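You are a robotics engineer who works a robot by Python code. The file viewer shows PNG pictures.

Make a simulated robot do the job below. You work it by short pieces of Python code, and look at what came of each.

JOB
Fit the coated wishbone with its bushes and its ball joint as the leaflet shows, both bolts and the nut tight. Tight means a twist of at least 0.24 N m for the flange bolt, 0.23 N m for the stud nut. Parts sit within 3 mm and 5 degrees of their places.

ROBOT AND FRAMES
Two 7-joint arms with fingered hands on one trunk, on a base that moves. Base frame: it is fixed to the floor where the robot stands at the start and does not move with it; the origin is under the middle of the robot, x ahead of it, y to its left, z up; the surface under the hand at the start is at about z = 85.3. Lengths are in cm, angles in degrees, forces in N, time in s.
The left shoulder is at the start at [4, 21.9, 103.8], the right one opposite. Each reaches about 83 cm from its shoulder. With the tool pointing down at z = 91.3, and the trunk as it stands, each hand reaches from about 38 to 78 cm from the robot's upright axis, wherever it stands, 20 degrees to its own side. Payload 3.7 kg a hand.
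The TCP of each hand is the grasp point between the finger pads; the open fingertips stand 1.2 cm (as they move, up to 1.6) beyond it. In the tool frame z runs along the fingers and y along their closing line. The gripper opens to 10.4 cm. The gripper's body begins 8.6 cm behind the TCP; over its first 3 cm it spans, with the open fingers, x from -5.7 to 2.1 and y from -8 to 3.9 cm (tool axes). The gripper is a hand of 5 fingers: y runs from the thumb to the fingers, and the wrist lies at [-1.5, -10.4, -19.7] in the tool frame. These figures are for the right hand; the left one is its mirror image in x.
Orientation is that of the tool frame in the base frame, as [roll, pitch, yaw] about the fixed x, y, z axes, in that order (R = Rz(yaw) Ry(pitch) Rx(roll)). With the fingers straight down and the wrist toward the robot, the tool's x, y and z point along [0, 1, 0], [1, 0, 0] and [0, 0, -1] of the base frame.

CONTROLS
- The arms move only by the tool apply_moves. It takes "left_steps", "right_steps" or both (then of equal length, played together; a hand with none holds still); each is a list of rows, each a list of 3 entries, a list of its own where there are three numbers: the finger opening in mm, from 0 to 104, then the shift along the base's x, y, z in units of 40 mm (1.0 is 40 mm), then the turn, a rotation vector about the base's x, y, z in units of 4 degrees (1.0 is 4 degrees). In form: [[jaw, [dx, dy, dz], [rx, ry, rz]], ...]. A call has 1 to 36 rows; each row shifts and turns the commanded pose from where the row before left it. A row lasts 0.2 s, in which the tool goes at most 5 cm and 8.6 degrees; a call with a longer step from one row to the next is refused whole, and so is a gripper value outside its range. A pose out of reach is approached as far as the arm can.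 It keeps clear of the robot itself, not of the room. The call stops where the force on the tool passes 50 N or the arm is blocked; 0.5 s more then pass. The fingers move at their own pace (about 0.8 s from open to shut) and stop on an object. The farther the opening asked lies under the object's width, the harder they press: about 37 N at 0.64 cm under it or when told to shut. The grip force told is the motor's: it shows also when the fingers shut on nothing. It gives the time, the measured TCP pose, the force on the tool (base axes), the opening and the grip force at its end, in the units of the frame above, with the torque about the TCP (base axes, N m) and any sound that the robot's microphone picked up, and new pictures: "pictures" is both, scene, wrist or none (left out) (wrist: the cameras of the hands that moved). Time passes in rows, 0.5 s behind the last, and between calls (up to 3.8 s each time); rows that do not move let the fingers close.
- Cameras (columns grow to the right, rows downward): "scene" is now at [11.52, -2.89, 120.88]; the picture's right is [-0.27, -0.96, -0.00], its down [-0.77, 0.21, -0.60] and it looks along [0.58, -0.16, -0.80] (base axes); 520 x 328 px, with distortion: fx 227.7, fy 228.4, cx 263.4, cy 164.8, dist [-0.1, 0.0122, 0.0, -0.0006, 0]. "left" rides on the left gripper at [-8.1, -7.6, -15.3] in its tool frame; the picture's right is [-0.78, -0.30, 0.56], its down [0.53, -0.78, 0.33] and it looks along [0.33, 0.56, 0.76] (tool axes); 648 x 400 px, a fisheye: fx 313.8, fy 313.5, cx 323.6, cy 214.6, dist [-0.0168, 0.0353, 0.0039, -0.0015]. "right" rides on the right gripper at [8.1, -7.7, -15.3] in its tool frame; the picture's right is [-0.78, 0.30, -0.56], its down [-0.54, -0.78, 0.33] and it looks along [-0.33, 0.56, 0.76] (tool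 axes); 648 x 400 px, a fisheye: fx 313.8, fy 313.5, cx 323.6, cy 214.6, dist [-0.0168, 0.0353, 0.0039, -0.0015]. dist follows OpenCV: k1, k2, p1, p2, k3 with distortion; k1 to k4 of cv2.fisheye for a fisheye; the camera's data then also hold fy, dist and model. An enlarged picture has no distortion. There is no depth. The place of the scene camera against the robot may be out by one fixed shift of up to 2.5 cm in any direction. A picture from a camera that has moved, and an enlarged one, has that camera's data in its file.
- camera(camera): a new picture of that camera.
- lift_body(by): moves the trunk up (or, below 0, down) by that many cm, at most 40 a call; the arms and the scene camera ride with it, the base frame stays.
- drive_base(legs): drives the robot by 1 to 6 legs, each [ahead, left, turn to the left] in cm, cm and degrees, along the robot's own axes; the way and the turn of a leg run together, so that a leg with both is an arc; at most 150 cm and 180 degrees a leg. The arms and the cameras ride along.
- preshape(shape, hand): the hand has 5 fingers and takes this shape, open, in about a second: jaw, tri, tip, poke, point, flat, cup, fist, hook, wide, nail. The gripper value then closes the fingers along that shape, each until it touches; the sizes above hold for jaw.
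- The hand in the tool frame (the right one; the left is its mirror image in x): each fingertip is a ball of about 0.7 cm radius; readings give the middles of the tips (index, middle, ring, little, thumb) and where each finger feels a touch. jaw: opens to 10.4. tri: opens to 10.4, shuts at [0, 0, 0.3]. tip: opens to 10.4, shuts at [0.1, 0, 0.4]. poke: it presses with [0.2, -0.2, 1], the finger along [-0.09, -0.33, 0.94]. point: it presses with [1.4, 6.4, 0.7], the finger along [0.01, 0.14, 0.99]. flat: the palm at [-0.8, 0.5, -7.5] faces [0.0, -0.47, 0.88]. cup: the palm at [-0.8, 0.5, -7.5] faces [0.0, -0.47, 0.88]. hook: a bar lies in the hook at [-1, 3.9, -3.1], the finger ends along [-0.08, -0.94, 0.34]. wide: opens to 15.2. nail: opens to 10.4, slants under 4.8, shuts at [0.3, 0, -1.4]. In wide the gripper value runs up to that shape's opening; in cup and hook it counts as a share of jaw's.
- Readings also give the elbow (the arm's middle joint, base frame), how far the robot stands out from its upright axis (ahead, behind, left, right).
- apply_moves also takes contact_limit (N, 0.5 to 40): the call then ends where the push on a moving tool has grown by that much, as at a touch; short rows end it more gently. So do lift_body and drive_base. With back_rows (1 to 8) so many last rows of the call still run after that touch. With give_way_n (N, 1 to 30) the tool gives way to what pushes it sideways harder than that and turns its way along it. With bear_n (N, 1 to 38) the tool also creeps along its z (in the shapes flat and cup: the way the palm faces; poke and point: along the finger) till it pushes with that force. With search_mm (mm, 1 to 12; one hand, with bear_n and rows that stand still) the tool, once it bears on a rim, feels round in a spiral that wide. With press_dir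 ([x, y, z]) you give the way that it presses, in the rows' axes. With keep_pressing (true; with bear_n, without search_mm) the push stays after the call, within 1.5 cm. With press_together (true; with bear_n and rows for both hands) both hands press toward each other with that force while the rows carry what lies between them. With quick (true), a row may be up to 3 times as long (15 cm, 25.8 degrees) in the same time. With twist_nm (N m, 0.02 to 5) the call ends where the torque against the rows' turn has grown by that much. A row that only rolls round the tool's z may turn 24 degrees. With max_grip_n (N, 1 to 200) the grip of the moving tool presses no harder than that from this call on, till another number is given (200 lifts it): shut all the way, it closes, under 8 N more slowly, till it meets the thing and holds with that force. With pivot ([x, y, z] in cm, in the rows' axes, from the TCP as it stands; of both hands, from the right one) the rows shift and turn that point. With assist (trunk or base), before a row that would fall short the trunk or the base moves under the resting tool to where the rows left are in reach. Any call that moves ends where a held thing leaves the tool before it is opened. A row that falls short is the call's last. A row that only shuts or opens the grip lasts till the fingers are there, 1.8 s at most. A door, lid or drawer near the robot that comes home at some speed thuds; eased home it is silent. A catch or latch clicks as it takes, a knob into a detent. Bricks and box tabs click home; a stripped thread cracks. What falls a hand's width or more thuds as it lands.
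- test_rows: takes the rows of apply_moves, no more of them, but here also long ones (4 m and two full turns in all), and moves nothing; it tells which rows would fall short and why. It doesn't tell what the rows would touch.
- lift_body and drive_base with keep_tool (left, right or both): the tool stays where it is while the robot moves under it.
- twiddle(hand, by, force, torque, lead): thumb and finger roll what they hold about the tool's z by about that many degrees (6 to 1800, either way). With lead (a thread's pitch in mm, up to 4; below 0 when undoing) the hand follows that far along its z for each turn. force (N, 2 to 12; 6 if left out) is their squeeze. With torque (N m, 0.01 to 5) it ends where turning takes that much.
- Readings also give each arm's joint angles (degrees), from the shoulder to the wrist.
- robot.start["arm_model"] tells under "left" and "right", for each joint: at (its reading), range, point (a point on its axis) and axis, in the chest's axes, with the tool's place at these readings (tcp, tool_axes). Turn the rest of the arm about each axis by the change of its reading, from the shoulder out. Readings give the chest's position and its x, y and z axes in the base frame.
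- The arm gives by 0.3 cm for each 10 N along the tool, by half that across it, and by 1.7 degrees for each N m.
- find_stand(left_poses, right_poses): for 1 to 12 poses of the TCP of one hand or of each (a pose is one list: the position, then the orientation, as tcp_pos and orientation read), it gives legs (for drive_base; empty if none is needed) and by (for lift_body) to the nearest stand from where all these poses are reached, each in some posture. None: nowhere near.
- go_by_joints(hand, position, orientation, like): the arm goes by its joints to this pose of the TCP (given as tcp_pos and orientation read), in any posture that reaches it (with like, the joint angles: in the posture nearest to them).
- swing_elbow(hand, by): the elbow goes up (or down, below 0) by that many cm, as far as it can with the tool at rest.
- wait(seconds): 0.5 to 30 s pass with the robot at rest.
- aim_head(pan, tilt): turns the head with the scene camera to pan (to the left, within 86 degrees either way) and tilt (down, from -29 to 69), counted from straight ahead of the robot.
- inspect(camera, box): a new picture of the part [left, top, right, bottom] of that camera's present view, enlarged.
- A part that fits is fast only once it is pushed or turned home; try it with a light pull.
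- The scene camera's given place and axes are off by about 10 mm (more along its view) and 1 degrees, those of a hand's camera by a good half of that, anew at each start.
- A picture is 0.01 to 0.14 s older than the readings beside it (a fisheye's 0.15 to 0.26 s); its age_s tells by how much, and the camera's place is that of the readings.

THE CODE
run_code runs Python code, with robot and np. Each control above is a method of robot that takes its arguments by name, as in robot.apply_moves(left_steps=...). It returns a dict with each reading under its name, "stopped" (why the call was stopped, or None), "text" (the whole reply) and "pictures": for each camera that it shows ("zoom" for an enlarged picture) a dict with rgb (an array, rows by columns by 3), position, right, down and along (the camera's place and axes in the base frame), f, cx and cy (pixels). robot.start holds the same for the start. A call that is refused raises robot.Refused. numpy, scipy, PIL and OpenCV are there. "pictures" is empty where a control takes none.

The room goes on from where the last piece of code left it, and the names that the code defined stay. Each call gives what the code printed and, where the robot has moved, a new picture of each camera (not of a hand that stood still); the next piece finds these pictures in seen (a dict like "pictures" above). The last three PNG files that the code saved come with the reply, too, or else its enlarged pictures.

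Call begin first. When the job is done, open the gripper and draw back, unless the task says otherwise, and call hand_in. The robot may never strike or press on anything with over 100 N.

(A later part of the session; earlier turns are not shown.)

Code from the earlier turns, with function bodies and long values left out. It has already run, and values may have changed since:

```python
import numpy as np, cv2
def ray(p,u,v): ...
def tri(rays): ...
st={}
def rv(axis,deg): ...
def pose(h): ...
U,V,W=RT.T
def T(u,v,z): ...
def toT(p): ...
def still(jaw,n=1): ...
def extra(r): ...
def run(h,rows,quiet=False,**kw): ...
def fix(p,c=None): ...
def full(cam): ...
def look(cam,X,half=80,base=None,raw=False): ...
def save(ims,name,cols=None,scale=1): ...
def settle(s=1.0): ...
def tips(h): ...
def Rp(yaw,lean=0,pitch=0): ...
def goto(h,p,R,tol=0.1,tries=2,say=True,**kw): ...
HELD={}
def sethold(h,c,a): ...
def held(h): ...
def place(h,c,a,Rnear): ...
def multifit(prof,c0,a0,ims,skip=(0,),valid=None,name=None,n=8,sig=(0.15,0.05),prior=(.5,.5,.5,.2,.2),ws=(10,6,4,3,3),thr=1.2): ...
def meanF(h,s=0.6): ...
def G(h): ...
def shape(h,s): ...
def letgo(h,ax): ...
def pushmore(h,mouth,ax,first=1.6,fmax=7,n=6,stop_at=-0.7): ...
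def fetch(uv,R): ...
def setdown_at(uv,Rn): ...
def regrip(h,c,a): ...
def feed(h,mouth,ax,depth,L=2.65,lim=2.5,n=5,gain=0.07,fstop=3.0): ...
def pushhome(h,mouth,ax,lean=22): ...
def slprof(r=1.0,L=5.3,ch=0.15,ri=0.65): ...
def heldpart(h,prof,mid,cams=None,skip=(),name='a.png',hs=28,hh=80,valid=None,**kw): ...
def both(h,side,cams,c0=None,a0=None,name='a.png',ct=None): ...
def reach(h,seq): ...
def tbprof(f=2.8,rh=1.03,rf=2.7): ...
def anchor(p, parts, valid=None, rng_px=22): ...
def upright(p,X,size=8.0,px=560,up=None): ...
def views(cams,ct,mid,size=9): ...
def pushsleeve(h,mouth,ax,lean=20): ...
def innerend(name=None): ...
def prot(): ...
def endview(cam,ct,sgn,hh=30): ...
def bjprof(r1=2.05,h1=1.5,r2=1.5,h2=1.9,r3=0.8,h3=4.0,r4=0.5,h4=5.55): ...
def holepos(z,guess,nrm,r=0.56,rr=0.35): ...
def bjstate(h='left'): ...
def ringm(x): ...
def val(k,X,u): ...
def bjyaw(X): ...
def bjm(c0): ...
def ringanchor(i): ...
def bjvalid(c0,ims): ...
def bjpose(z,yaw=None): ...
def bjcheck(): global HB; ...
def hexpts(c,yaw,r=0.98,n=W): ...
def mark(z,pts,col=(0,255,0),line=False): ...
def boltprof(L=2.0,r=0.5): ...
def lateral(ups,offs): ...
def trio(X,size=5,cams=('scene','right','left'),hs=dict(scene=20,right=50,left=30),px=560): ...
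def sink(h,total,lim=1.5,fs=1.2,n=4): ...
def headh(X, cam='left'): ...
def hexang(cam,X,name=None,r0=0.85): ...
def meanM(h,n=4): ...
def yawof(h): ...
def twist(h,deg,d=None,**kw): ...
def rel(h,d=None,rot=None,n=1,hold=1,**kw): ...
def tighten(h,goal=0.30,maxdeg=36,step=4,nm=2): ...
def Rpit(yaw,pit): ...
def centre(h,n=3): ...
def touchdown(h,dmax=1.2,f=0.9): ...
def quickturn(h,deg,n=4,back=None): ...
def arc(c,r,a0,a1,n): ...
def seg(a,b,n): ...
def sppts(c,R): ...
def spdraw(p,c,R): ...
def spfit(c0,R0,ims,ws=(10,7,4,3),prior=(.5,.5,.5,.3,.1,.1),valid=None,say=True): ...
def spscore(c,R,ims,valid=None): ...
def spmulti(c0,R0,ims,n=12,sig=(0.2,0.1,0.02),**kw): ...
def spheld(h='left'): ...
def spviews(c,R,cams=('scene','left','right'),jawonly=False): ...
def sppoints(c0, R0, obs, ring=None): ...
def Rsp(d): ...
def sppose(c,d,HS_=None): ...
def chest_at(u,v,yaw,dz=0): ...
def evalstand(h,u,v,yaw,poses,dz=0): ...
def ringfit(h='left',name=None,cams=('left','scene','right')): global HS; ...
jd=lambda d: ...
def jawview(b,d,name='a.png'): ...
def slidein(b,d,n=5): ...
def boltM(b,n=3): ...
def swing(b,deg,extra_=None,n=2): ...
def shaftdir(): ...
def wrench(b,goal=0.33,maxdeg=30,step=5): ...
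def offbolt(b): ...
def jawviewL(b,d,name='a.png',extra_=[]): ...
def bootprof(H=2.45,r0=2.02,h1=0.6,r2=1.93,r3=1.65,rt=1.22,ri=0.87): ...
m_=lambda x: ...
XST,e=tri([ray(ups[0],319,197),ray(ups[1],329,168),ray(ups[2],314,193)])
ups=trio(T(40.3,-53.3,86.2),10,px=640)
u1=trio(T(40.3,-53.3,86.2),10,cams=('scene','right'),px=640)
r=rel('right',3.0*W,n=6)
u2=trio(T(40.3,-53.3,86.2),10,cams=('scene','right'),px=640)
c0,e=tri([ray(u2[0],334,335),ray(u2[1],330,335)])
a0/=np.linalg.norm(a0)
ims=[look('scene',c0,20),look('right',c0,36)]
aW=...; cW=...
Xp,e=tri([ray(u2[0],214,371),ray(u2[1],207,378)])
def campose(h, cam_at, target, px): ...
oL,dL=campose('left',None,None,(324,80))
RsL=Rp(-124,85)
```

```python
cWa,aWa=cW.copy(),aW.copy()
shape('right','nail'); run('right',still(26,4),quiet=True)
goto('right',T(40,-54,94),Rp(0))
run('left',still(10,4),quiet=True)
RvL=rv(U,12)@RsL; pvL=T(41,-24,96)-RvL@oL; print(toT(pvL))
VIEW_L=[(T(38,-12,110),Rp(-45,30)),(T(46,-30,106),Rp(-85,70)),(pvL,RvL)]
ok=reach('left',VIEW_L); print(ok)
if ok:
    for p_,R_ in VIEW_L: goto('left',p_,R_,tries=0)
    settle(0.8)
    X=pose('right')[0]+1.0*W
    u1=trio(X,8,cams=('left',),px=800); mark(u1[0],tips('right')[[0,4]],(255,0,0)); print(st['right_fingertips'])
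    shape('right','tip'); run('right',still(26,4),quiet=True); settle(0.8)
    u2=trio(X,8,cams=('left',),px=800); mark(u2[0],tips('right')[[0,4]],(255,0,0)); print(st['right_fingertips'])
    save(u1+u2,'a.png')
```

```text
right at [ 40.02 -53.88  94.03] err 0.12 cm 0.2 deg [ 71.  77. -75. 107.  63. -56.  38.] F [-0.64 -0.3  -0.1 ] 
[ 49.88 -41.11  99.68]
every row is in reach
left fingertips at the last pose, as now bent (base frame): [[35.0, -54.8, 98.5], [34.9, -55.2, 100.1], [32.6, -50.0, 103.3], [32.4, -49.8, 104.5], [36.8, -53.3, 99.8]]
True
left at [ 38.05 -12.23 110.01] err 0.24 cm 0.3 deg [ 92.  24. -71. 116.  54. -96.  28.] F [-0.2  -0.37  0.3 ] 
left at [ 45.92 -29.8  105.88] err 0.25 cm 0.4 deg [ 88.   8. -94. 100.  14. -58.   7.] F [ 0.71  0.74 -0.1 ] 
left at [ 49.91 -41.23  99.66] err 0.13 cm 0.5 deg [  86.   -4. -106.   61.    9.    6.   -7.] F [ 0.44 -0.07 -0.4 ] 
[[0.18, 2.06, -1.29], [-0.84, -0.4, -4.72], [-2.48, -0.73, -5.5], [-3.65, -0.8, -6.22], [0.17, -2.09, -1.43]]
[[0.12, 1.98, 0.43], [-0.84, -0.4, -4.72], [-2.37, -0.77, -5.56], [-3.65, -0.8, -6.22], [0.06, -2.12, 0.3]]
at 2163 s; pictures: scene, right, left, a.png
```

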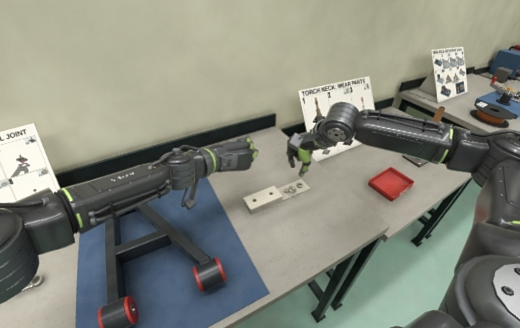

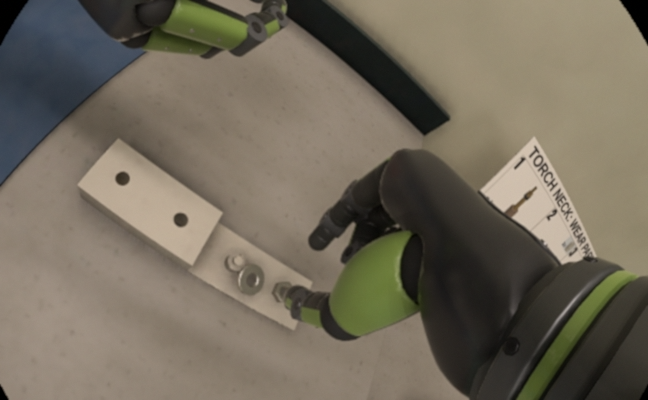

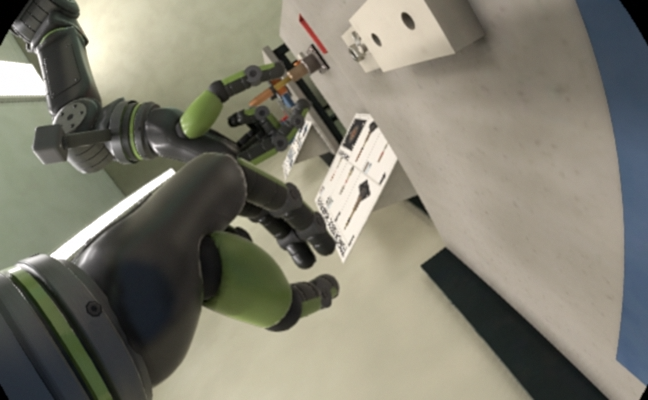

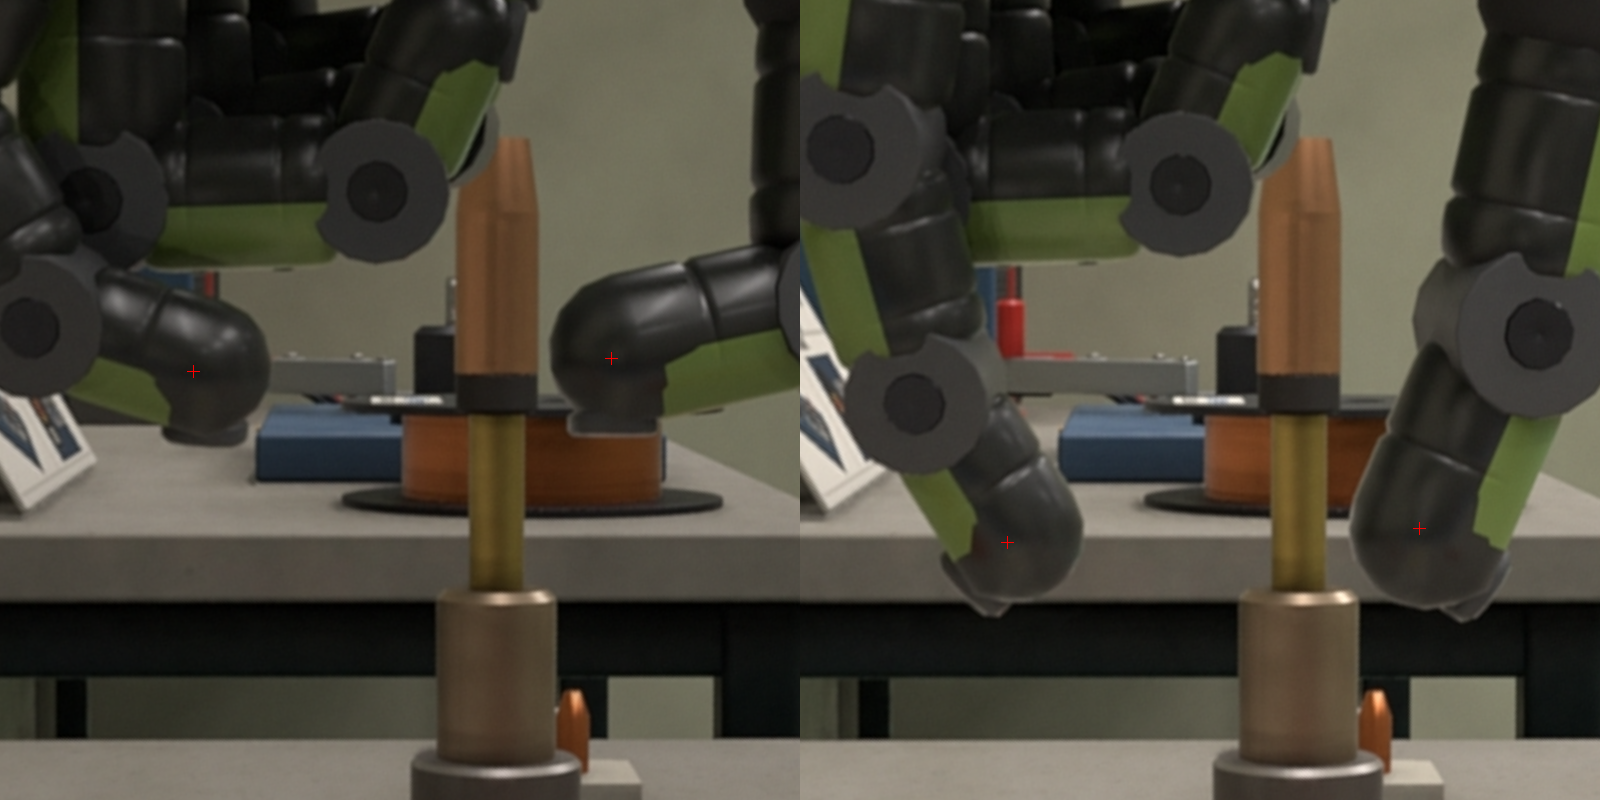

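```python
shape('right','nail'); run('right',still(33,4),quiet=True); tp=np.array(st['right_fingertips']); print(tp[0],tp[4])
cm_=cWa+0.2*aWa; Rw=Rp(-20.7); NM2=np.array([0.17,0,-1.4])
pg=T(*toT(cm_)[:2],86.03)-Rw@NM2
goto('right',pg+3*W,Rw); goto('right',pg+0.5*W,Rw,v=0.5,tol=0.07)
settle(0.8)
def wview(X,size=7,px=640,marks=True):
    ups=trio(X,size,px=px)
    if marks:
        for u_ in ups: mark(u_,[X]); mark(u_,tips('right')[[0,4]],(255,0,0))
    return ups
ups=wview(cm_); save(ups,'a.png'); print([toT(t) for t in tips('right')[[0,4]]])
```

```text
[ 0.18  2.34 -1.35] [ 0.16 -2.42 -1.52]
right at [ 39.88 -53.38  87.76] err 0.16 cm 0.5 deg [ 67.  71. -82. 109.  43. -63.  71.] F [-0.19 -0.06  0.  ] 
right at [ 39.94 -53.53  85.16] err 0.19 cm 0.3 deg [ 64.  70. -83. 107.  40. -61.  72.] F [0.26 0.18 0.  ] 
[array([ 42.19, -54.17,  86.49]), array([ 37.61, -52.42,  86.64])]
at 2172 s; pictures: scene, right, a.png
```

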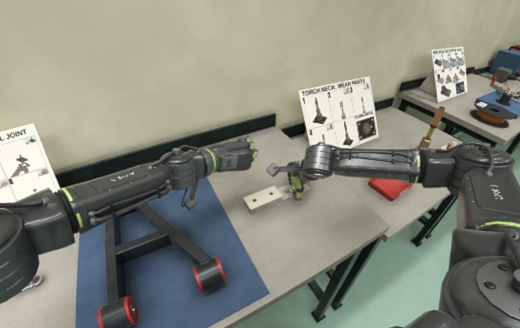

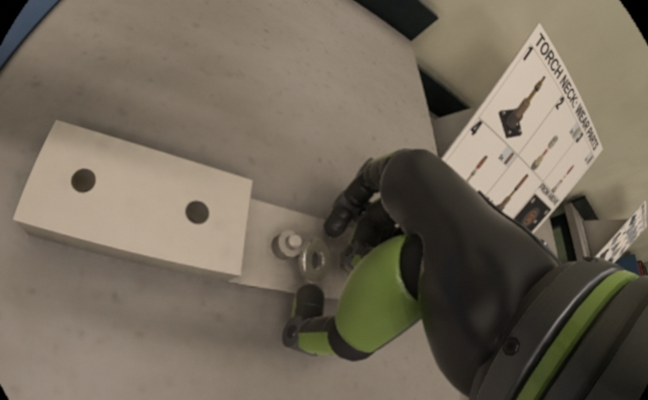

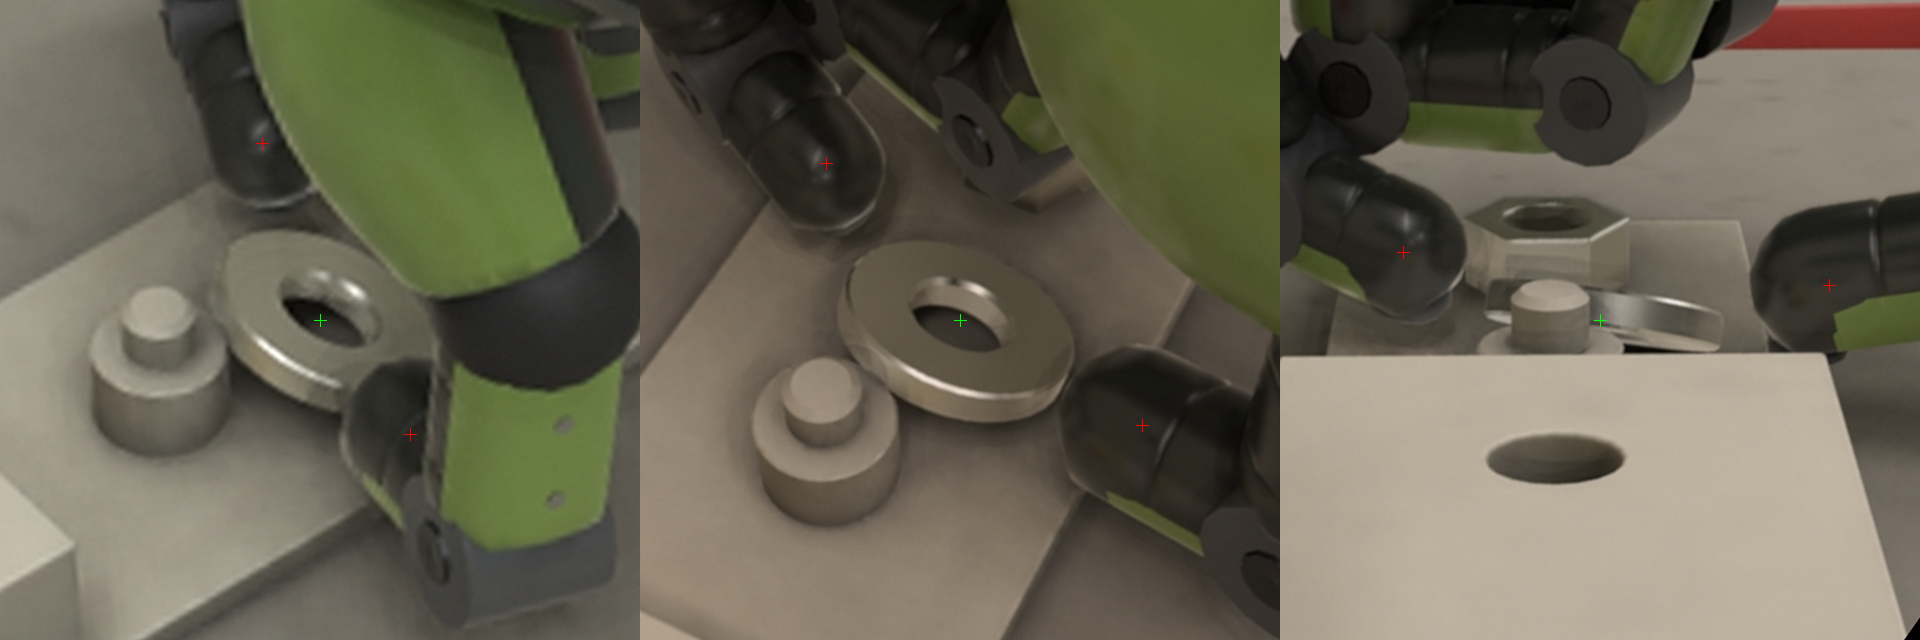

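```python
d=lateral(ups,[-0.13,-0.2,-0.06]); rel('right',d,n=1)
r=rel('right',-0.3*W,n=3)
for k in range(6):
    F,r=meanF('right'); print(toT(pose('right')[0]),toT(F),r.get('right_touch'))
    if F@W>0.4 or r.get('right_touch'): break
    rel('right',-0.07*W)
ups=wview(cm_); save(ups,'a.png'); print([toT(t) for t in tips('right')[[0,4]]])
```

```text
offset [0.09 0.14] resid [-0.03  0.06 -0.03]
[ 39.85 -53.33  84.85] [-0.12  0.16 -0.35] None
[ 39.86 -53.34  84.86] [-0.07  0.06 -0.09] None
[ 39.96 -53.25  84.67] [ 0.25  0.17 -0.09] None
[ 39.95 -53.26  84.67] [-0.35  0.19  0.05] None
[ 39.99 -53.32  84.72] [-0.09  0.67  2.52] [[0.54, 1.96, -0.7], None, None, None, None]
[array([ 42.32, -53.96,  86.14]), array([ 37.66, -52.21,  86.2 ])]
at 2179 s; pictures: scene, right, a.png
```

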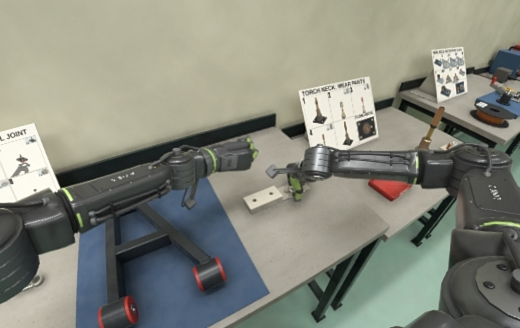

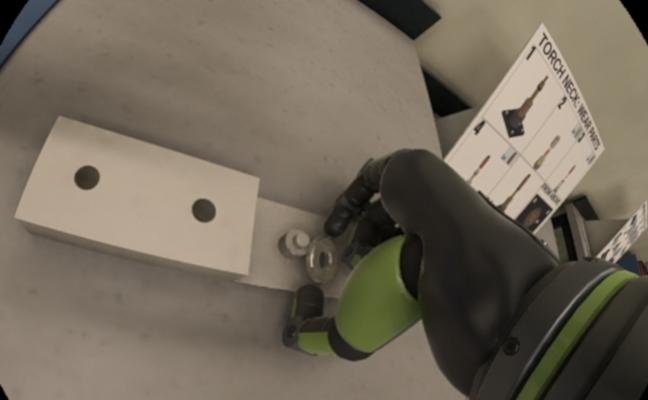

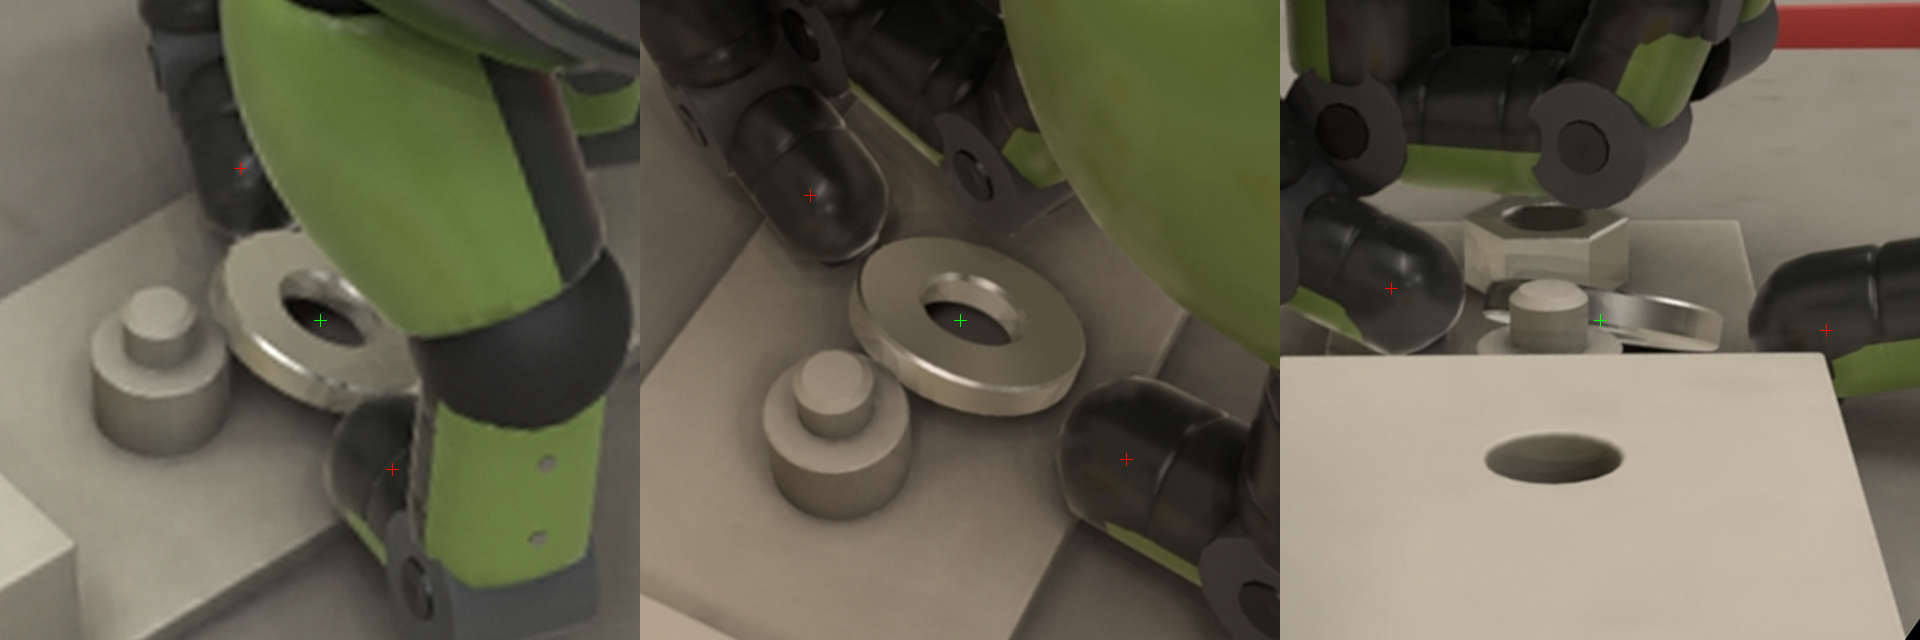

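```python
rel('right',0.04*W)
r=run('right',still(29,2),quiet=True,max_grip_n=3); 
r=run('right',still(0,3),quiet=True,max_grip_n=3); extra(r)
F,r=meanF('right'); print(toT(F),st['right_opening'],st['right_grip_force'],r.get('right_touch'),st['right_fingertips'][0],st['right_fingertips'][4])
ups=wview(cm_,marks=False); save(ups,'a.png')
```

```text
> left_mean force: [-0.05, 0.11, 0.17]
   > right_mean force: [0.17, -0.19, 1.16]
   > right_touch: [[0.47, 1.27, -1.17], -, -, -, [0.21, -1.29, -1.46]]
   > right joints allow a turn about the tool's z of: [60.0, -190.0]
[0.32 0.07 0.8 ] 2.22 3.0 [[0.39, 1.25, -1.21], None, None, None, [0.18, -1.24, -1.46]] [0.34, 1.79, -1.41] [0.17, -1.97, -1.54]
at 2183 s; pictures: scene, right, a.png
```

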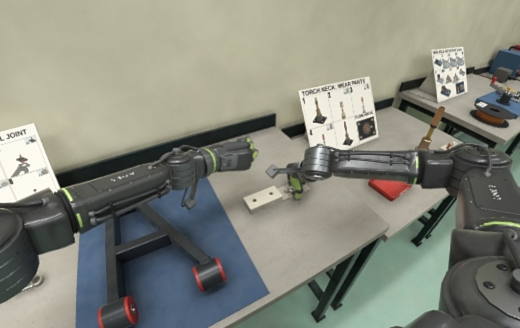

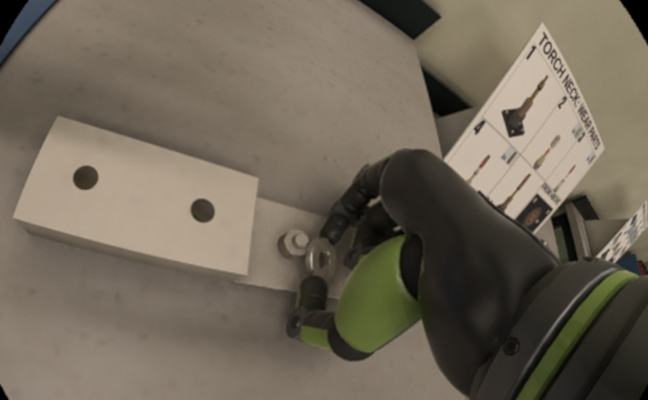

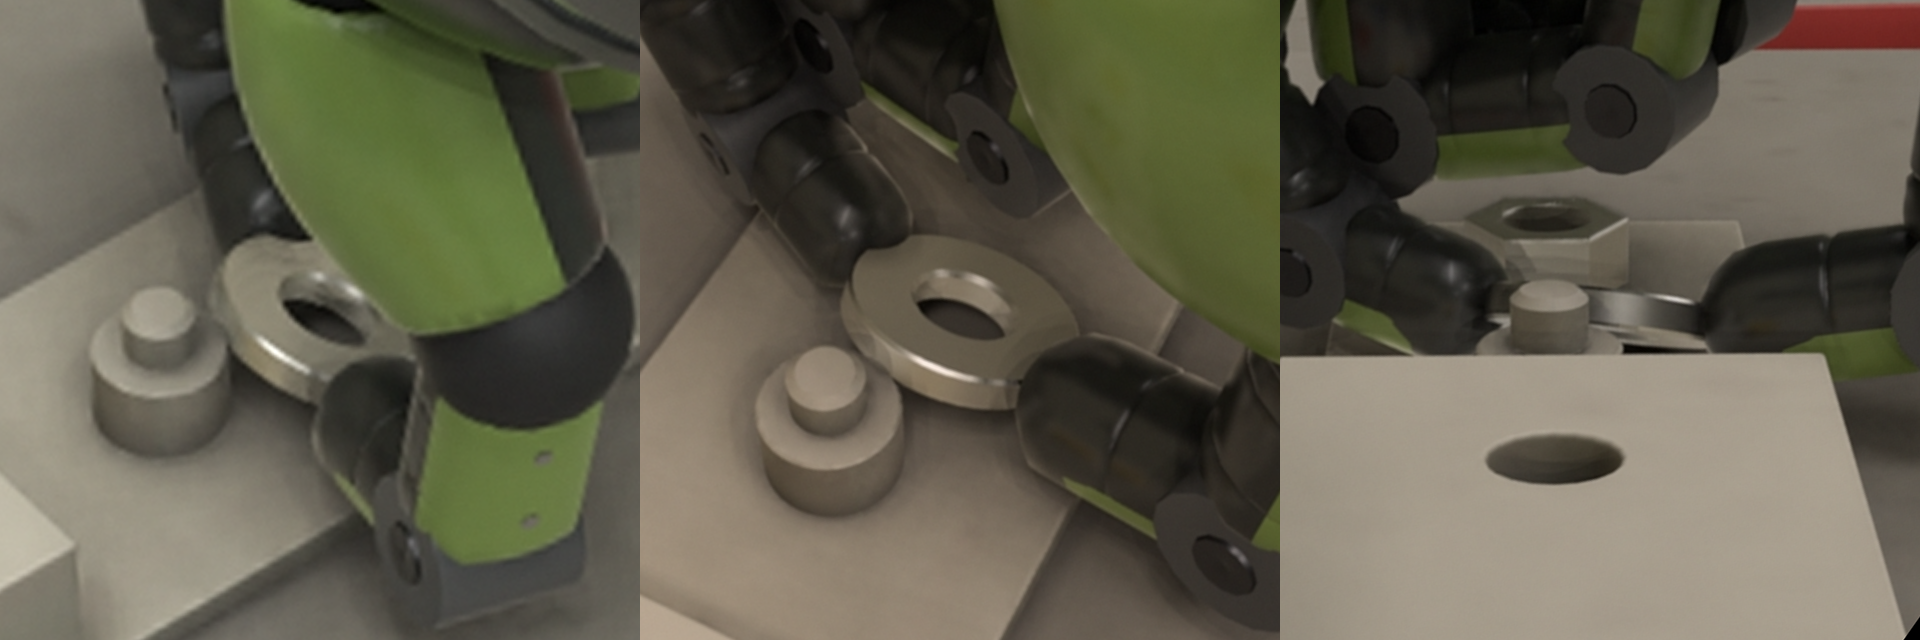

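```python
sethold('right',cWa,aWa)
r=rel('right',1.0*W-0.1*V,n=6); settle(0.8)
Xh=pose('right')[0]+1.4*W
u1=wview(Xh,size=6,px=600,marks=False); print(st['right_opening'],st['right_grip_force'],st.get('right_touch'),st['right_fingertips'][0],st['right_fingertips'][4])
r=settle(20)
u2=wview(Xh,size=6,px=600,marks=False); print(st['right_opening'],st['right_grip_force'],r.get('right_touch'),st['right_fingertips'][0],st['right_fingertips'][4])
save(u1+u2,'a.png',cols=3)
```

```text
2.09 2.9 [[0.32, 1.25, -1.22], None, None, None, [0.27, -1.3, -1.34]] [0.28, 1.71, -1.41] [0.24, -2.05, -1.44]
2.09 3.4 [[0.23, 1.17, -1.41], None, None, None, [0.36, -1.29, -1.38]] [0.28, 1.71, -1.41] [0.28, -1.92, -1.5]
at 2205 s; pictures: scene, right, a.png
```

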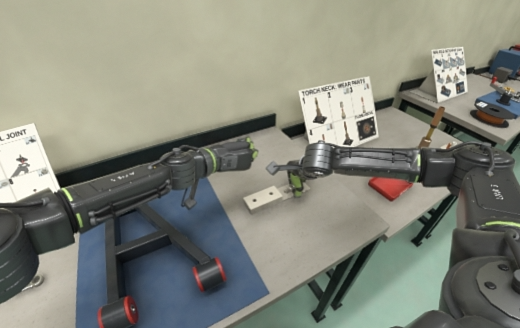

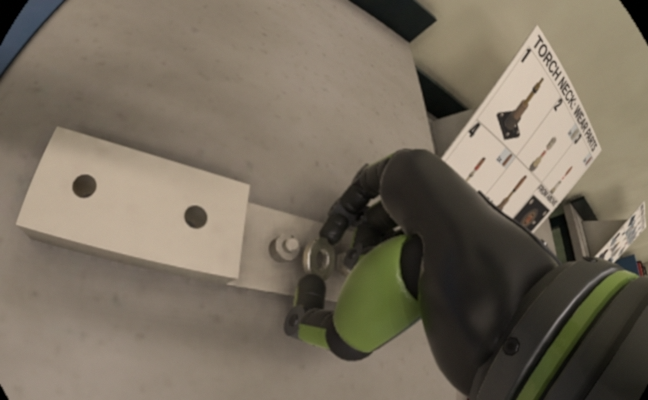

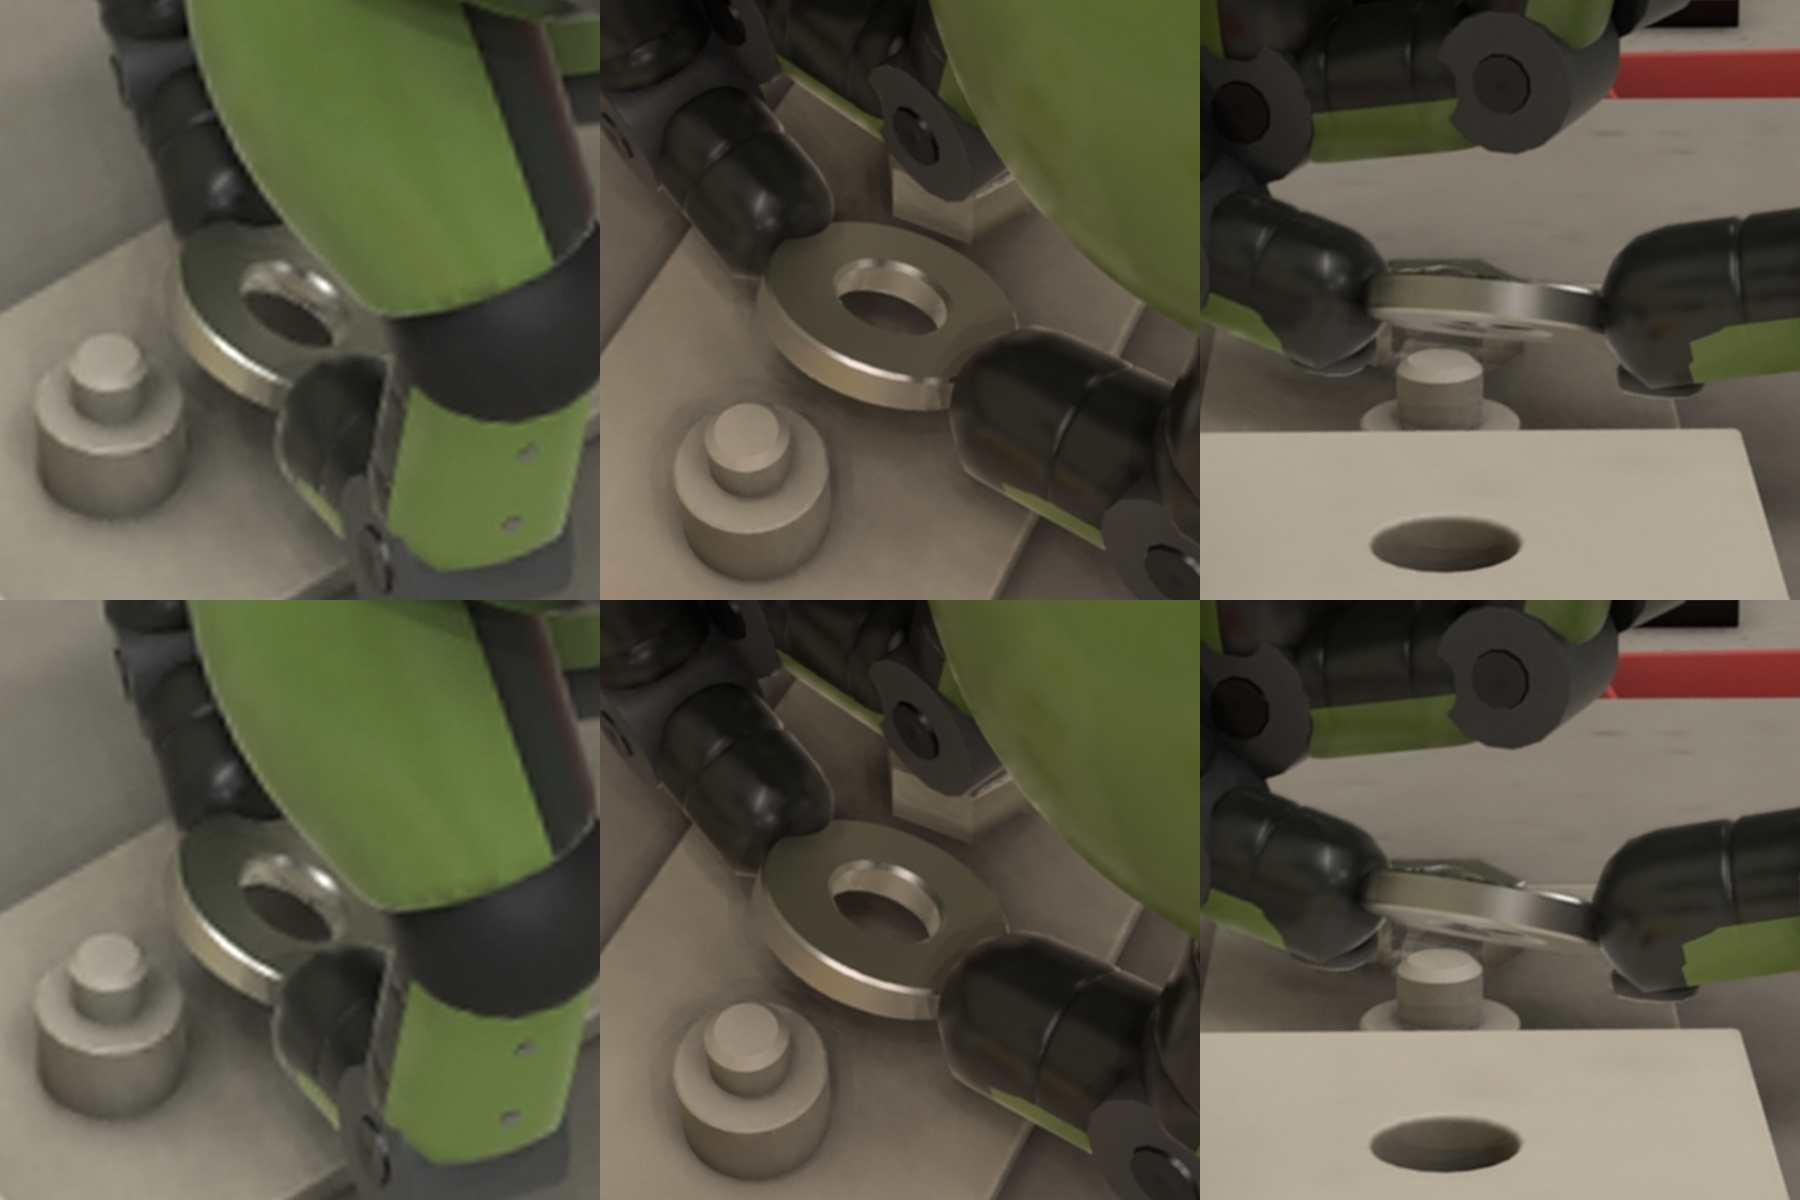

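```python
out=[]
for k in range(3):
    r=settle(8)
    u_=trio(Xh,6,cams=('right','left'),px=600); out.append(u_); print(st['time_s'],st['right_opening'],st['right_grip_force'],r.get('right_touch'),st['right_fingertips'][0],st['right_fingertips'][4])
save([o[0] for o in out]+[o[1] for o in out],'a.png',cols=3)
```

```text
2213.0 2.06 3.0 [[0.27, 1.17, -1.38], None, None, None, [0.16, -1.34, -1.35]] [0.21, 1.79, -1.38] [0.23, -1.89, -1.54]
2221.0 2.06 2.6 [[0.34, 1.21, -1.28], None, None, None, [0.28, -1.27, -1.4]] [0.25, 1.75, -1.32] [0.26, -1.91, -1.56]
2229.0 2.06 3.8 [[0.34, 1.23, -1.34], None, None, None, [0.32, -1.32, -1.43]] [0.25, 1.75, -1.32] [0.26, -1.91, -1.56]
at 2229 s; pictures: scene, a.png
```

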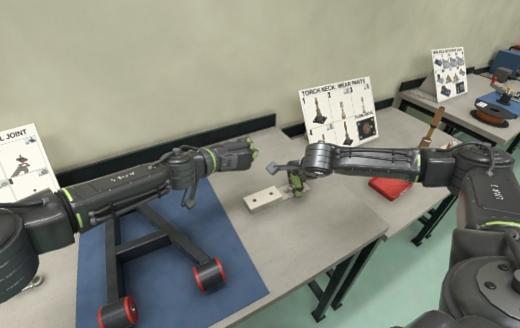

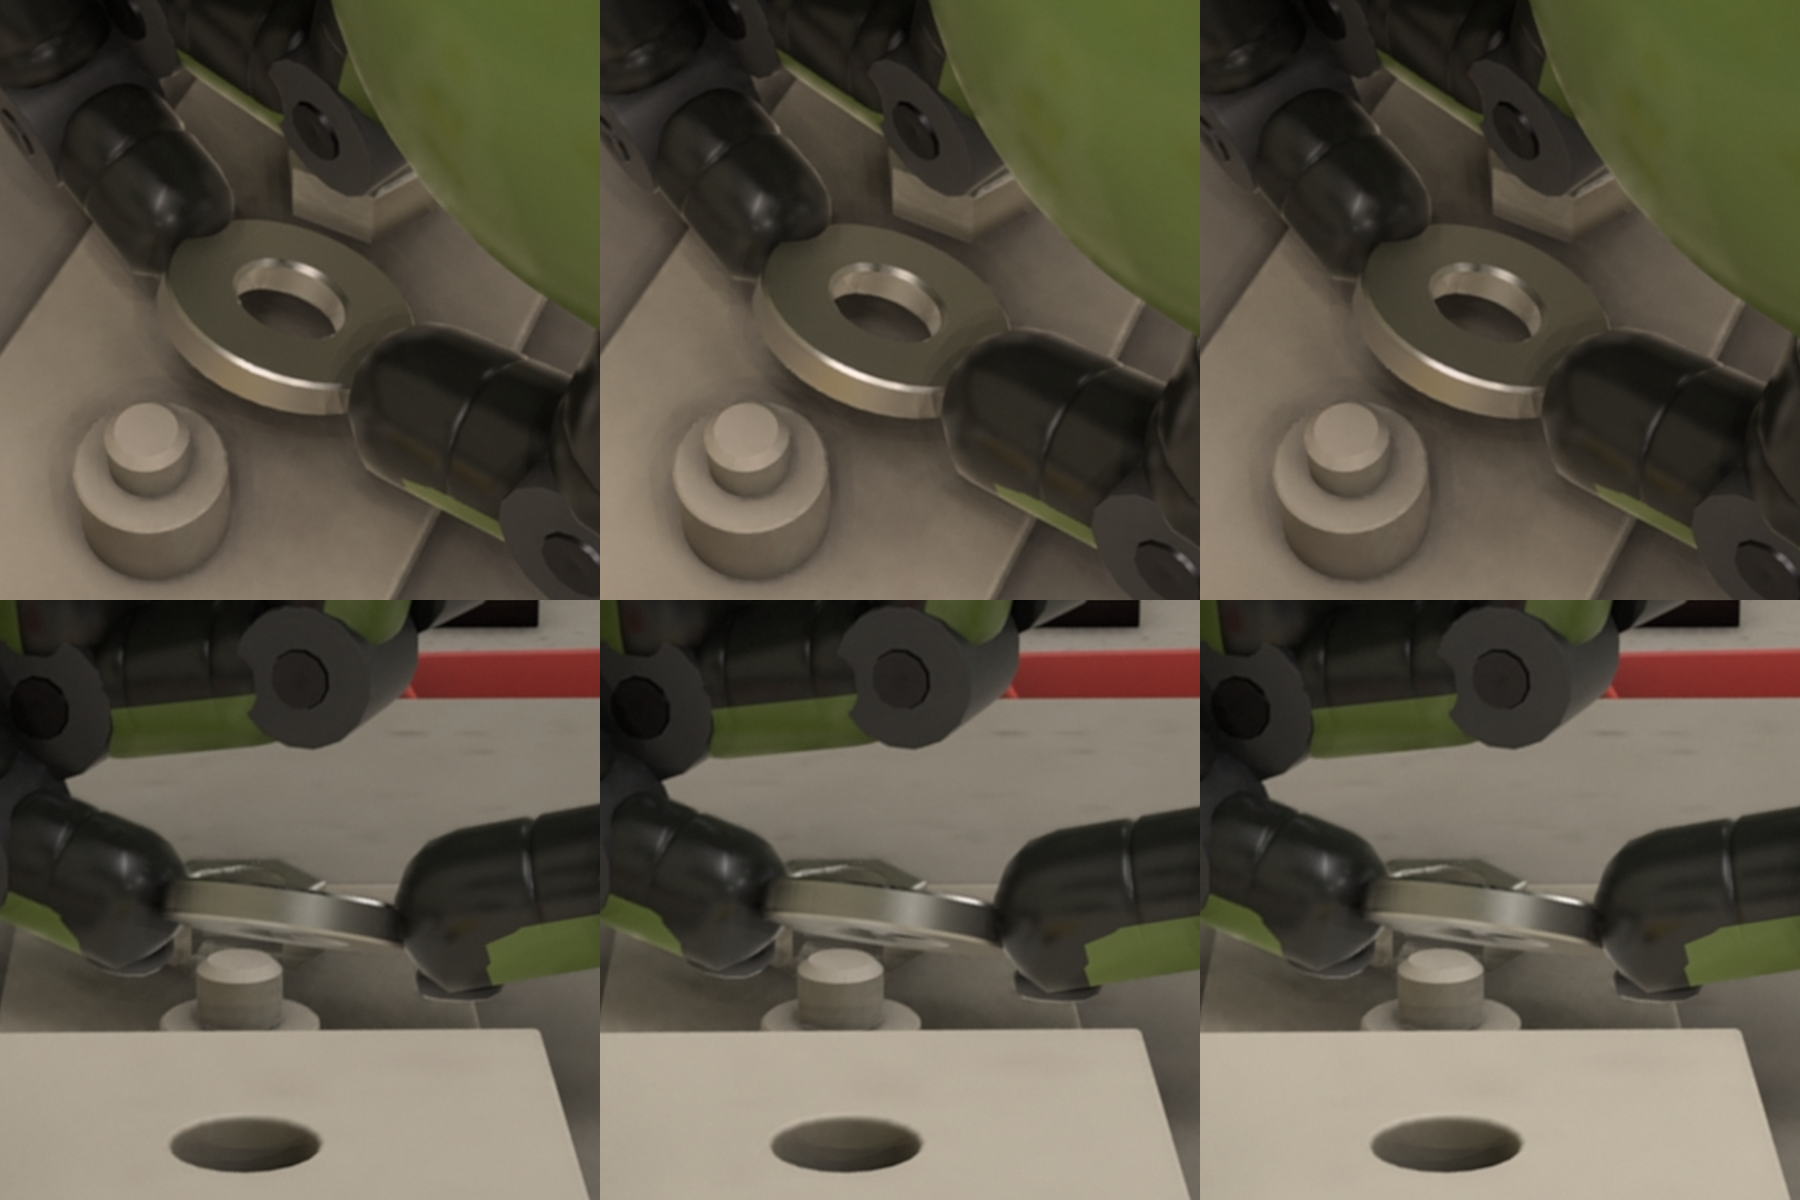

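```python
WAP=[(0.6,0),(1.29,0),(1.29,0.4),(0.6,0.4)]
def washerfit(cams=('scene','right','left'),name='a.png'):
    c,a=held('right'); ims=[]
    for cm in cams:
        b=full(cm); d=np.linalg.norm(c-b['position']); z=look(cm,c+0.2*a,int(max(20 if cm=='scene' else 24,b['f']*2.4/d)),b)
        if z is not None: ims.append(z)
    R=pose('right')[1]
    val=lambda k,X,u: np.abs((X-c)@R[:,1])<1.05
    c,a=multifit(WAP,c,a,ims,skip=(),name=name,n=10,sig=(0.07,0.06),ws=(12,8,5,3,3),valid=val); sethold('right',c,a)
    print('washer',toT(c),toT(a).round(3),'in tool',HELD['right'][0],HELD['right'][1].round(3)); return c,a
c,a=washerfit()
for yw in (-10,-25,-40):
    p_,R_=place('right',XST+0.3*W,W,Rp(yw))
    for bs in ((-4,-8),(-6,0),(-7,8)):
        w_,m_,el,qs=evalstand('right',bs[0],bs[1],0,[(p_+3*W-15*U,R_),(p_,R_),(p_-2*W,R_)])
        print(yw,bs,'err %.2f margin %.1f'%(w_,m_),np.round(qs[1]),'cam',toT(p_+R_@np.array([8.1,-7.7,-15.3])))
```

```text
scores [np.float32(8.92), np.float32(8.92), np.float32(8.89), np.float32(8.65), np.float32(8.64), np.float32(8.56), np.float32(8.38), np.float32(8.09), np.float32(7.48), np.float32(6.2)] best [-0.02  0.05  0.   -0.    0.02]
washer [ 40.14 -53.17  86.55] [-0.15 -0.38  0.91] in tool [ 0.27  0.07 -0.99] [-0.41 -0.01 -0.91]
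-10 (-4, -8) err 0.00 margin 6.8 [  91.  -15. -100.   34.   56.  -85.   55.] cam [ 54.63   7.41 107.12]
-10 (-6, 0) err 0.00 margin 7.2 [ 90.  -1. -97.  47.  52. -84.  54.] cam [ 54.63   7.41 107.12]
-10 (-7, 8) err 0.00 margin 8.8 [ 88.  11. -92.  55.  48. -83.  50.] cam [ 54.63   7.41 107.12]
-25 (-4, -8) err 2.25 margin 0.0 [  89.  -23. -104.   16.   60.  -89.   59.] cam [ 58.48   8.28 107.12]
-25 (-6, 0) err 0.00 margin 2.9 [  90.  -13. -101.   23.   57.  -87.   56.] cam [ 58.48   8.28 107.12]
-25 (-7, 8) err 0.00 margin 2.9 [ 90.   2. -97.  40.  53. -88.  57.] cam [ 58.48   8.28 107.12]
-40 (-4, -8) err 10.17 margin 0.0 [  89.  -23. -111.    2.   68.  -94.   64.] cam [ 62.42   8.13 107.12]
-40 (-6, 0) err 2.55 margin 0.8 [  91.  -14. -107.   22.   65.  -94.   67.] cam [ 62.42   8.13 107.12]
-40 (-7, 8) err 0.62 margin 0.0 [  89.  -11. -102.   13.   58.  -89.   57.] cam [ 62.42   8.13 107.12]
at 2229 s; pictures: a.png
```

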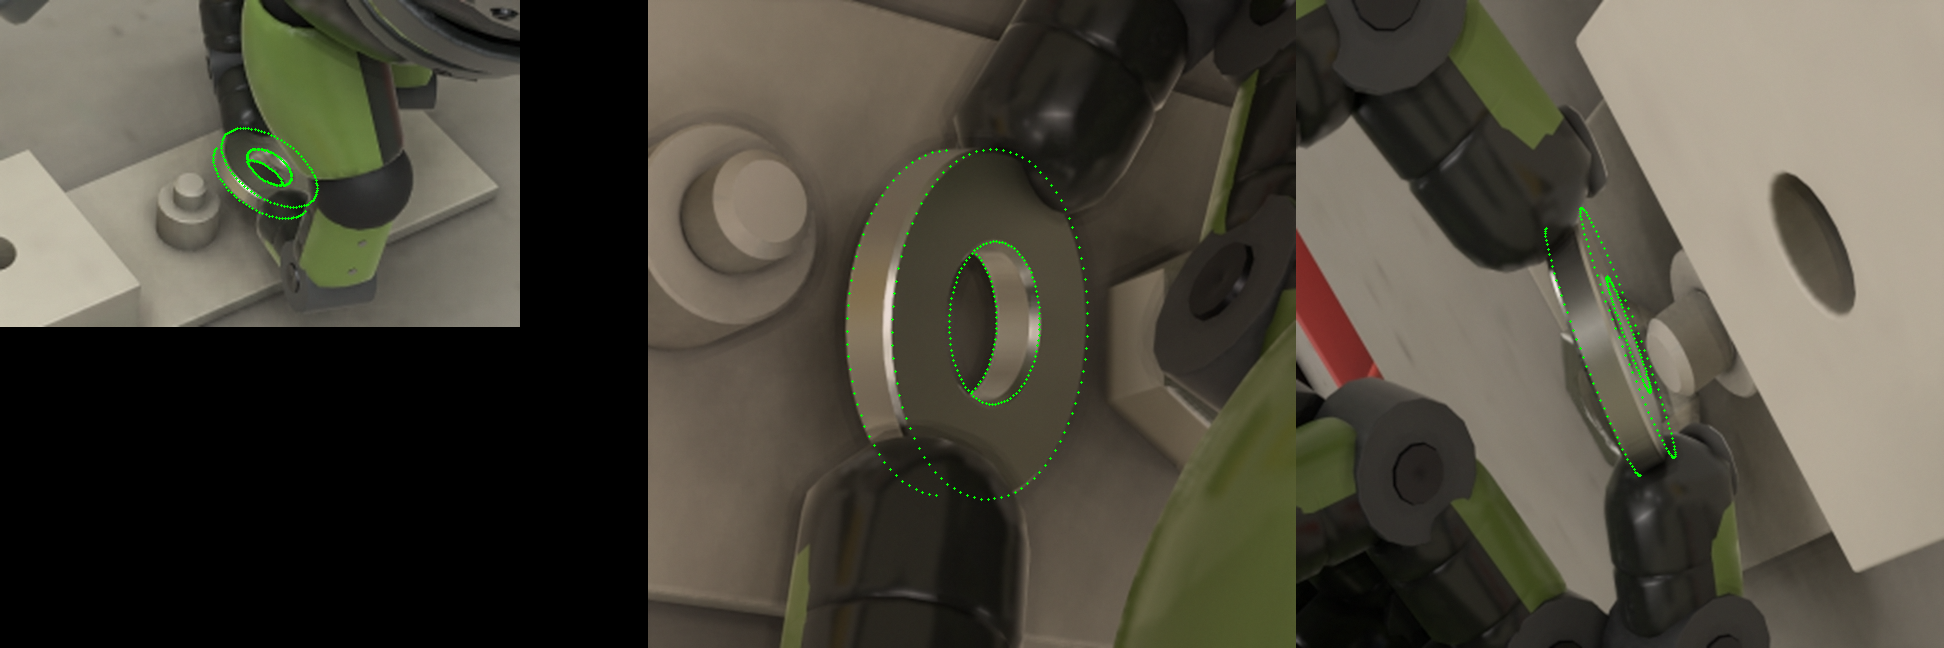

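```python
for yw in (20,45,60,75,90):
    p_,R_=place('right',XST+0.3*W,W,Rp(yw))
    for bs in ((-4,-10),(-8,-10)):
        w_,m_,el,qs=evalstand('right',bs[0],bs[1],0,[(p_+3*W-15*U-15*V,R_),(p_,R_),(p_-2*W,R_)])
        print(yw,bs,'err %.2f margin %.1f'%(w_,m_),np.round(qs[1]),'cam',toT(p_+R_@np.array([8.1,-7.7,-15.3])))
def viewL(az,dist,z,pitch=0):
    R=rv(W,az-90)@rv(U,pitch)@RsL; c=XST+dist*(rv(W,az)@U); c[2]=z
    return c-R@oL,R
for az,ds in ((125,30),(135,30),(145,30),(135,34)):
    p_,R_=viewL(az,ds,96.5)
    for bs in ((-4,-10),(-8,-10)):
        w_,m_,el,qs=evalstand('left',bs[0],bs[1],0,[(p_-10*U+3*W,R_),(p_,R_)])
        print(az,ds,bs,'TCP',toT(p_),'err %.2f margin %.1f'%(w_,m_),np.round(qs[1]))
```

```text
20 (-4, -10) err 0.00 margin 21.0 [ 86.  -2. -88.  58.  45. -75.  37.] cam [ 48.25   2.9  107.12]
20 (-8, -10) err 0.00 margin 13.7 [ 86.  -9. -86.  39.  46. -68.  27.] cam [ 48.25   2.9  107.12]
45 (-4, -10) err 0.00 margin 22.6 [ 83.   7. -83.  67.  50. -63.  13.] cam [ 45.26  -2.91 107.12]
45 (-8, -10) err 0.00 margin 24.1 [ 84.   1. -82.  51.  54. -57.   3.] cam [ 45.26  -2.91 107.12]
60 (-4, -10) err 0.00 margin 23.3 [ 82.  11. -81.  67.  60. -55.  -7.] cam [ 44.77  -6.82 107.12]
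60 (-8, -10) err 0.00 margin 27.1 [ 83.   4. -80.  51.  66. -52. -18.] cam [ 44.77  -6.82 107.12]
75 (-4, -10) err 0.00 margin 24.8 [ 82.  12. -80.  63.  75. -51. -32.] cam [ 45.3  -10.73 107.12]
75 (-8, -10) err 0.00 margin 27.2 [ 82.   5. -77.  46.  82. -51. -45.] cam [ 45.3  -10.73 107.12]
90 (-4, -10) err 0.00 margin 26.6 [ 81.  11. -76.  56.  91. -54. -59.] cam [ 46.82 -14.36 107.12]
90 (-8, -10) err 0.00 margin 23.2 [ 83.   1. -73.  33.  96. -57. -74.] cam [ 46.82 -14.36 107.12]
125 30 (-4, -10) TCP [ 59.09   9.84 103.66] err 0.00 margin 18.2 [ 61.  58. -71. 102.  -9.  -6.  -4.]
125 30 (-8, -10) TCP [ 59.09   9.84 103.66] err 0.00 margin 26.6 [ 65.  53. -74.  92.  -4.  -1.  -8.]
135 30 (-4, -10) TCP [ 56.22   9.45 103.66] err 0.00 margin 7.8 [ 59.  58. -73. 113. -14. -27.   0.]
135 30 (-8, -10) TCP [ 56.22   9.45 103.66] err 0.00 margin 15.9 [ 61.  54. -73. 104. -11. -22.  -2.]
145 30 (-4, -10) TCP [ 53.47   8.57 103.66] err 0.00 margin 0.2 [ 59.  55. -75. 122. -16. -48.  -0.]
145 30 (-8, -10) TCP [ 53.47   8.57 103.66] err 0.00 margin 8.0 [ 61.  51. -75. 113. -14. -43.  -1.]
135 34 (-4, -10) TCP [ 53.39  12.28 103.66] err 0.00 margin 3.5 [ 55.  66. -71. 119. -18. -25.   5.]
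135 34 (-8, -10) TCP [ 53.39  12.28 103.66] err 0.00 margin 11.2 [ 58.  61. -71. 110. -14. -21.   1.]
at 2229 s; pictures: none, as the robot has not moved
```

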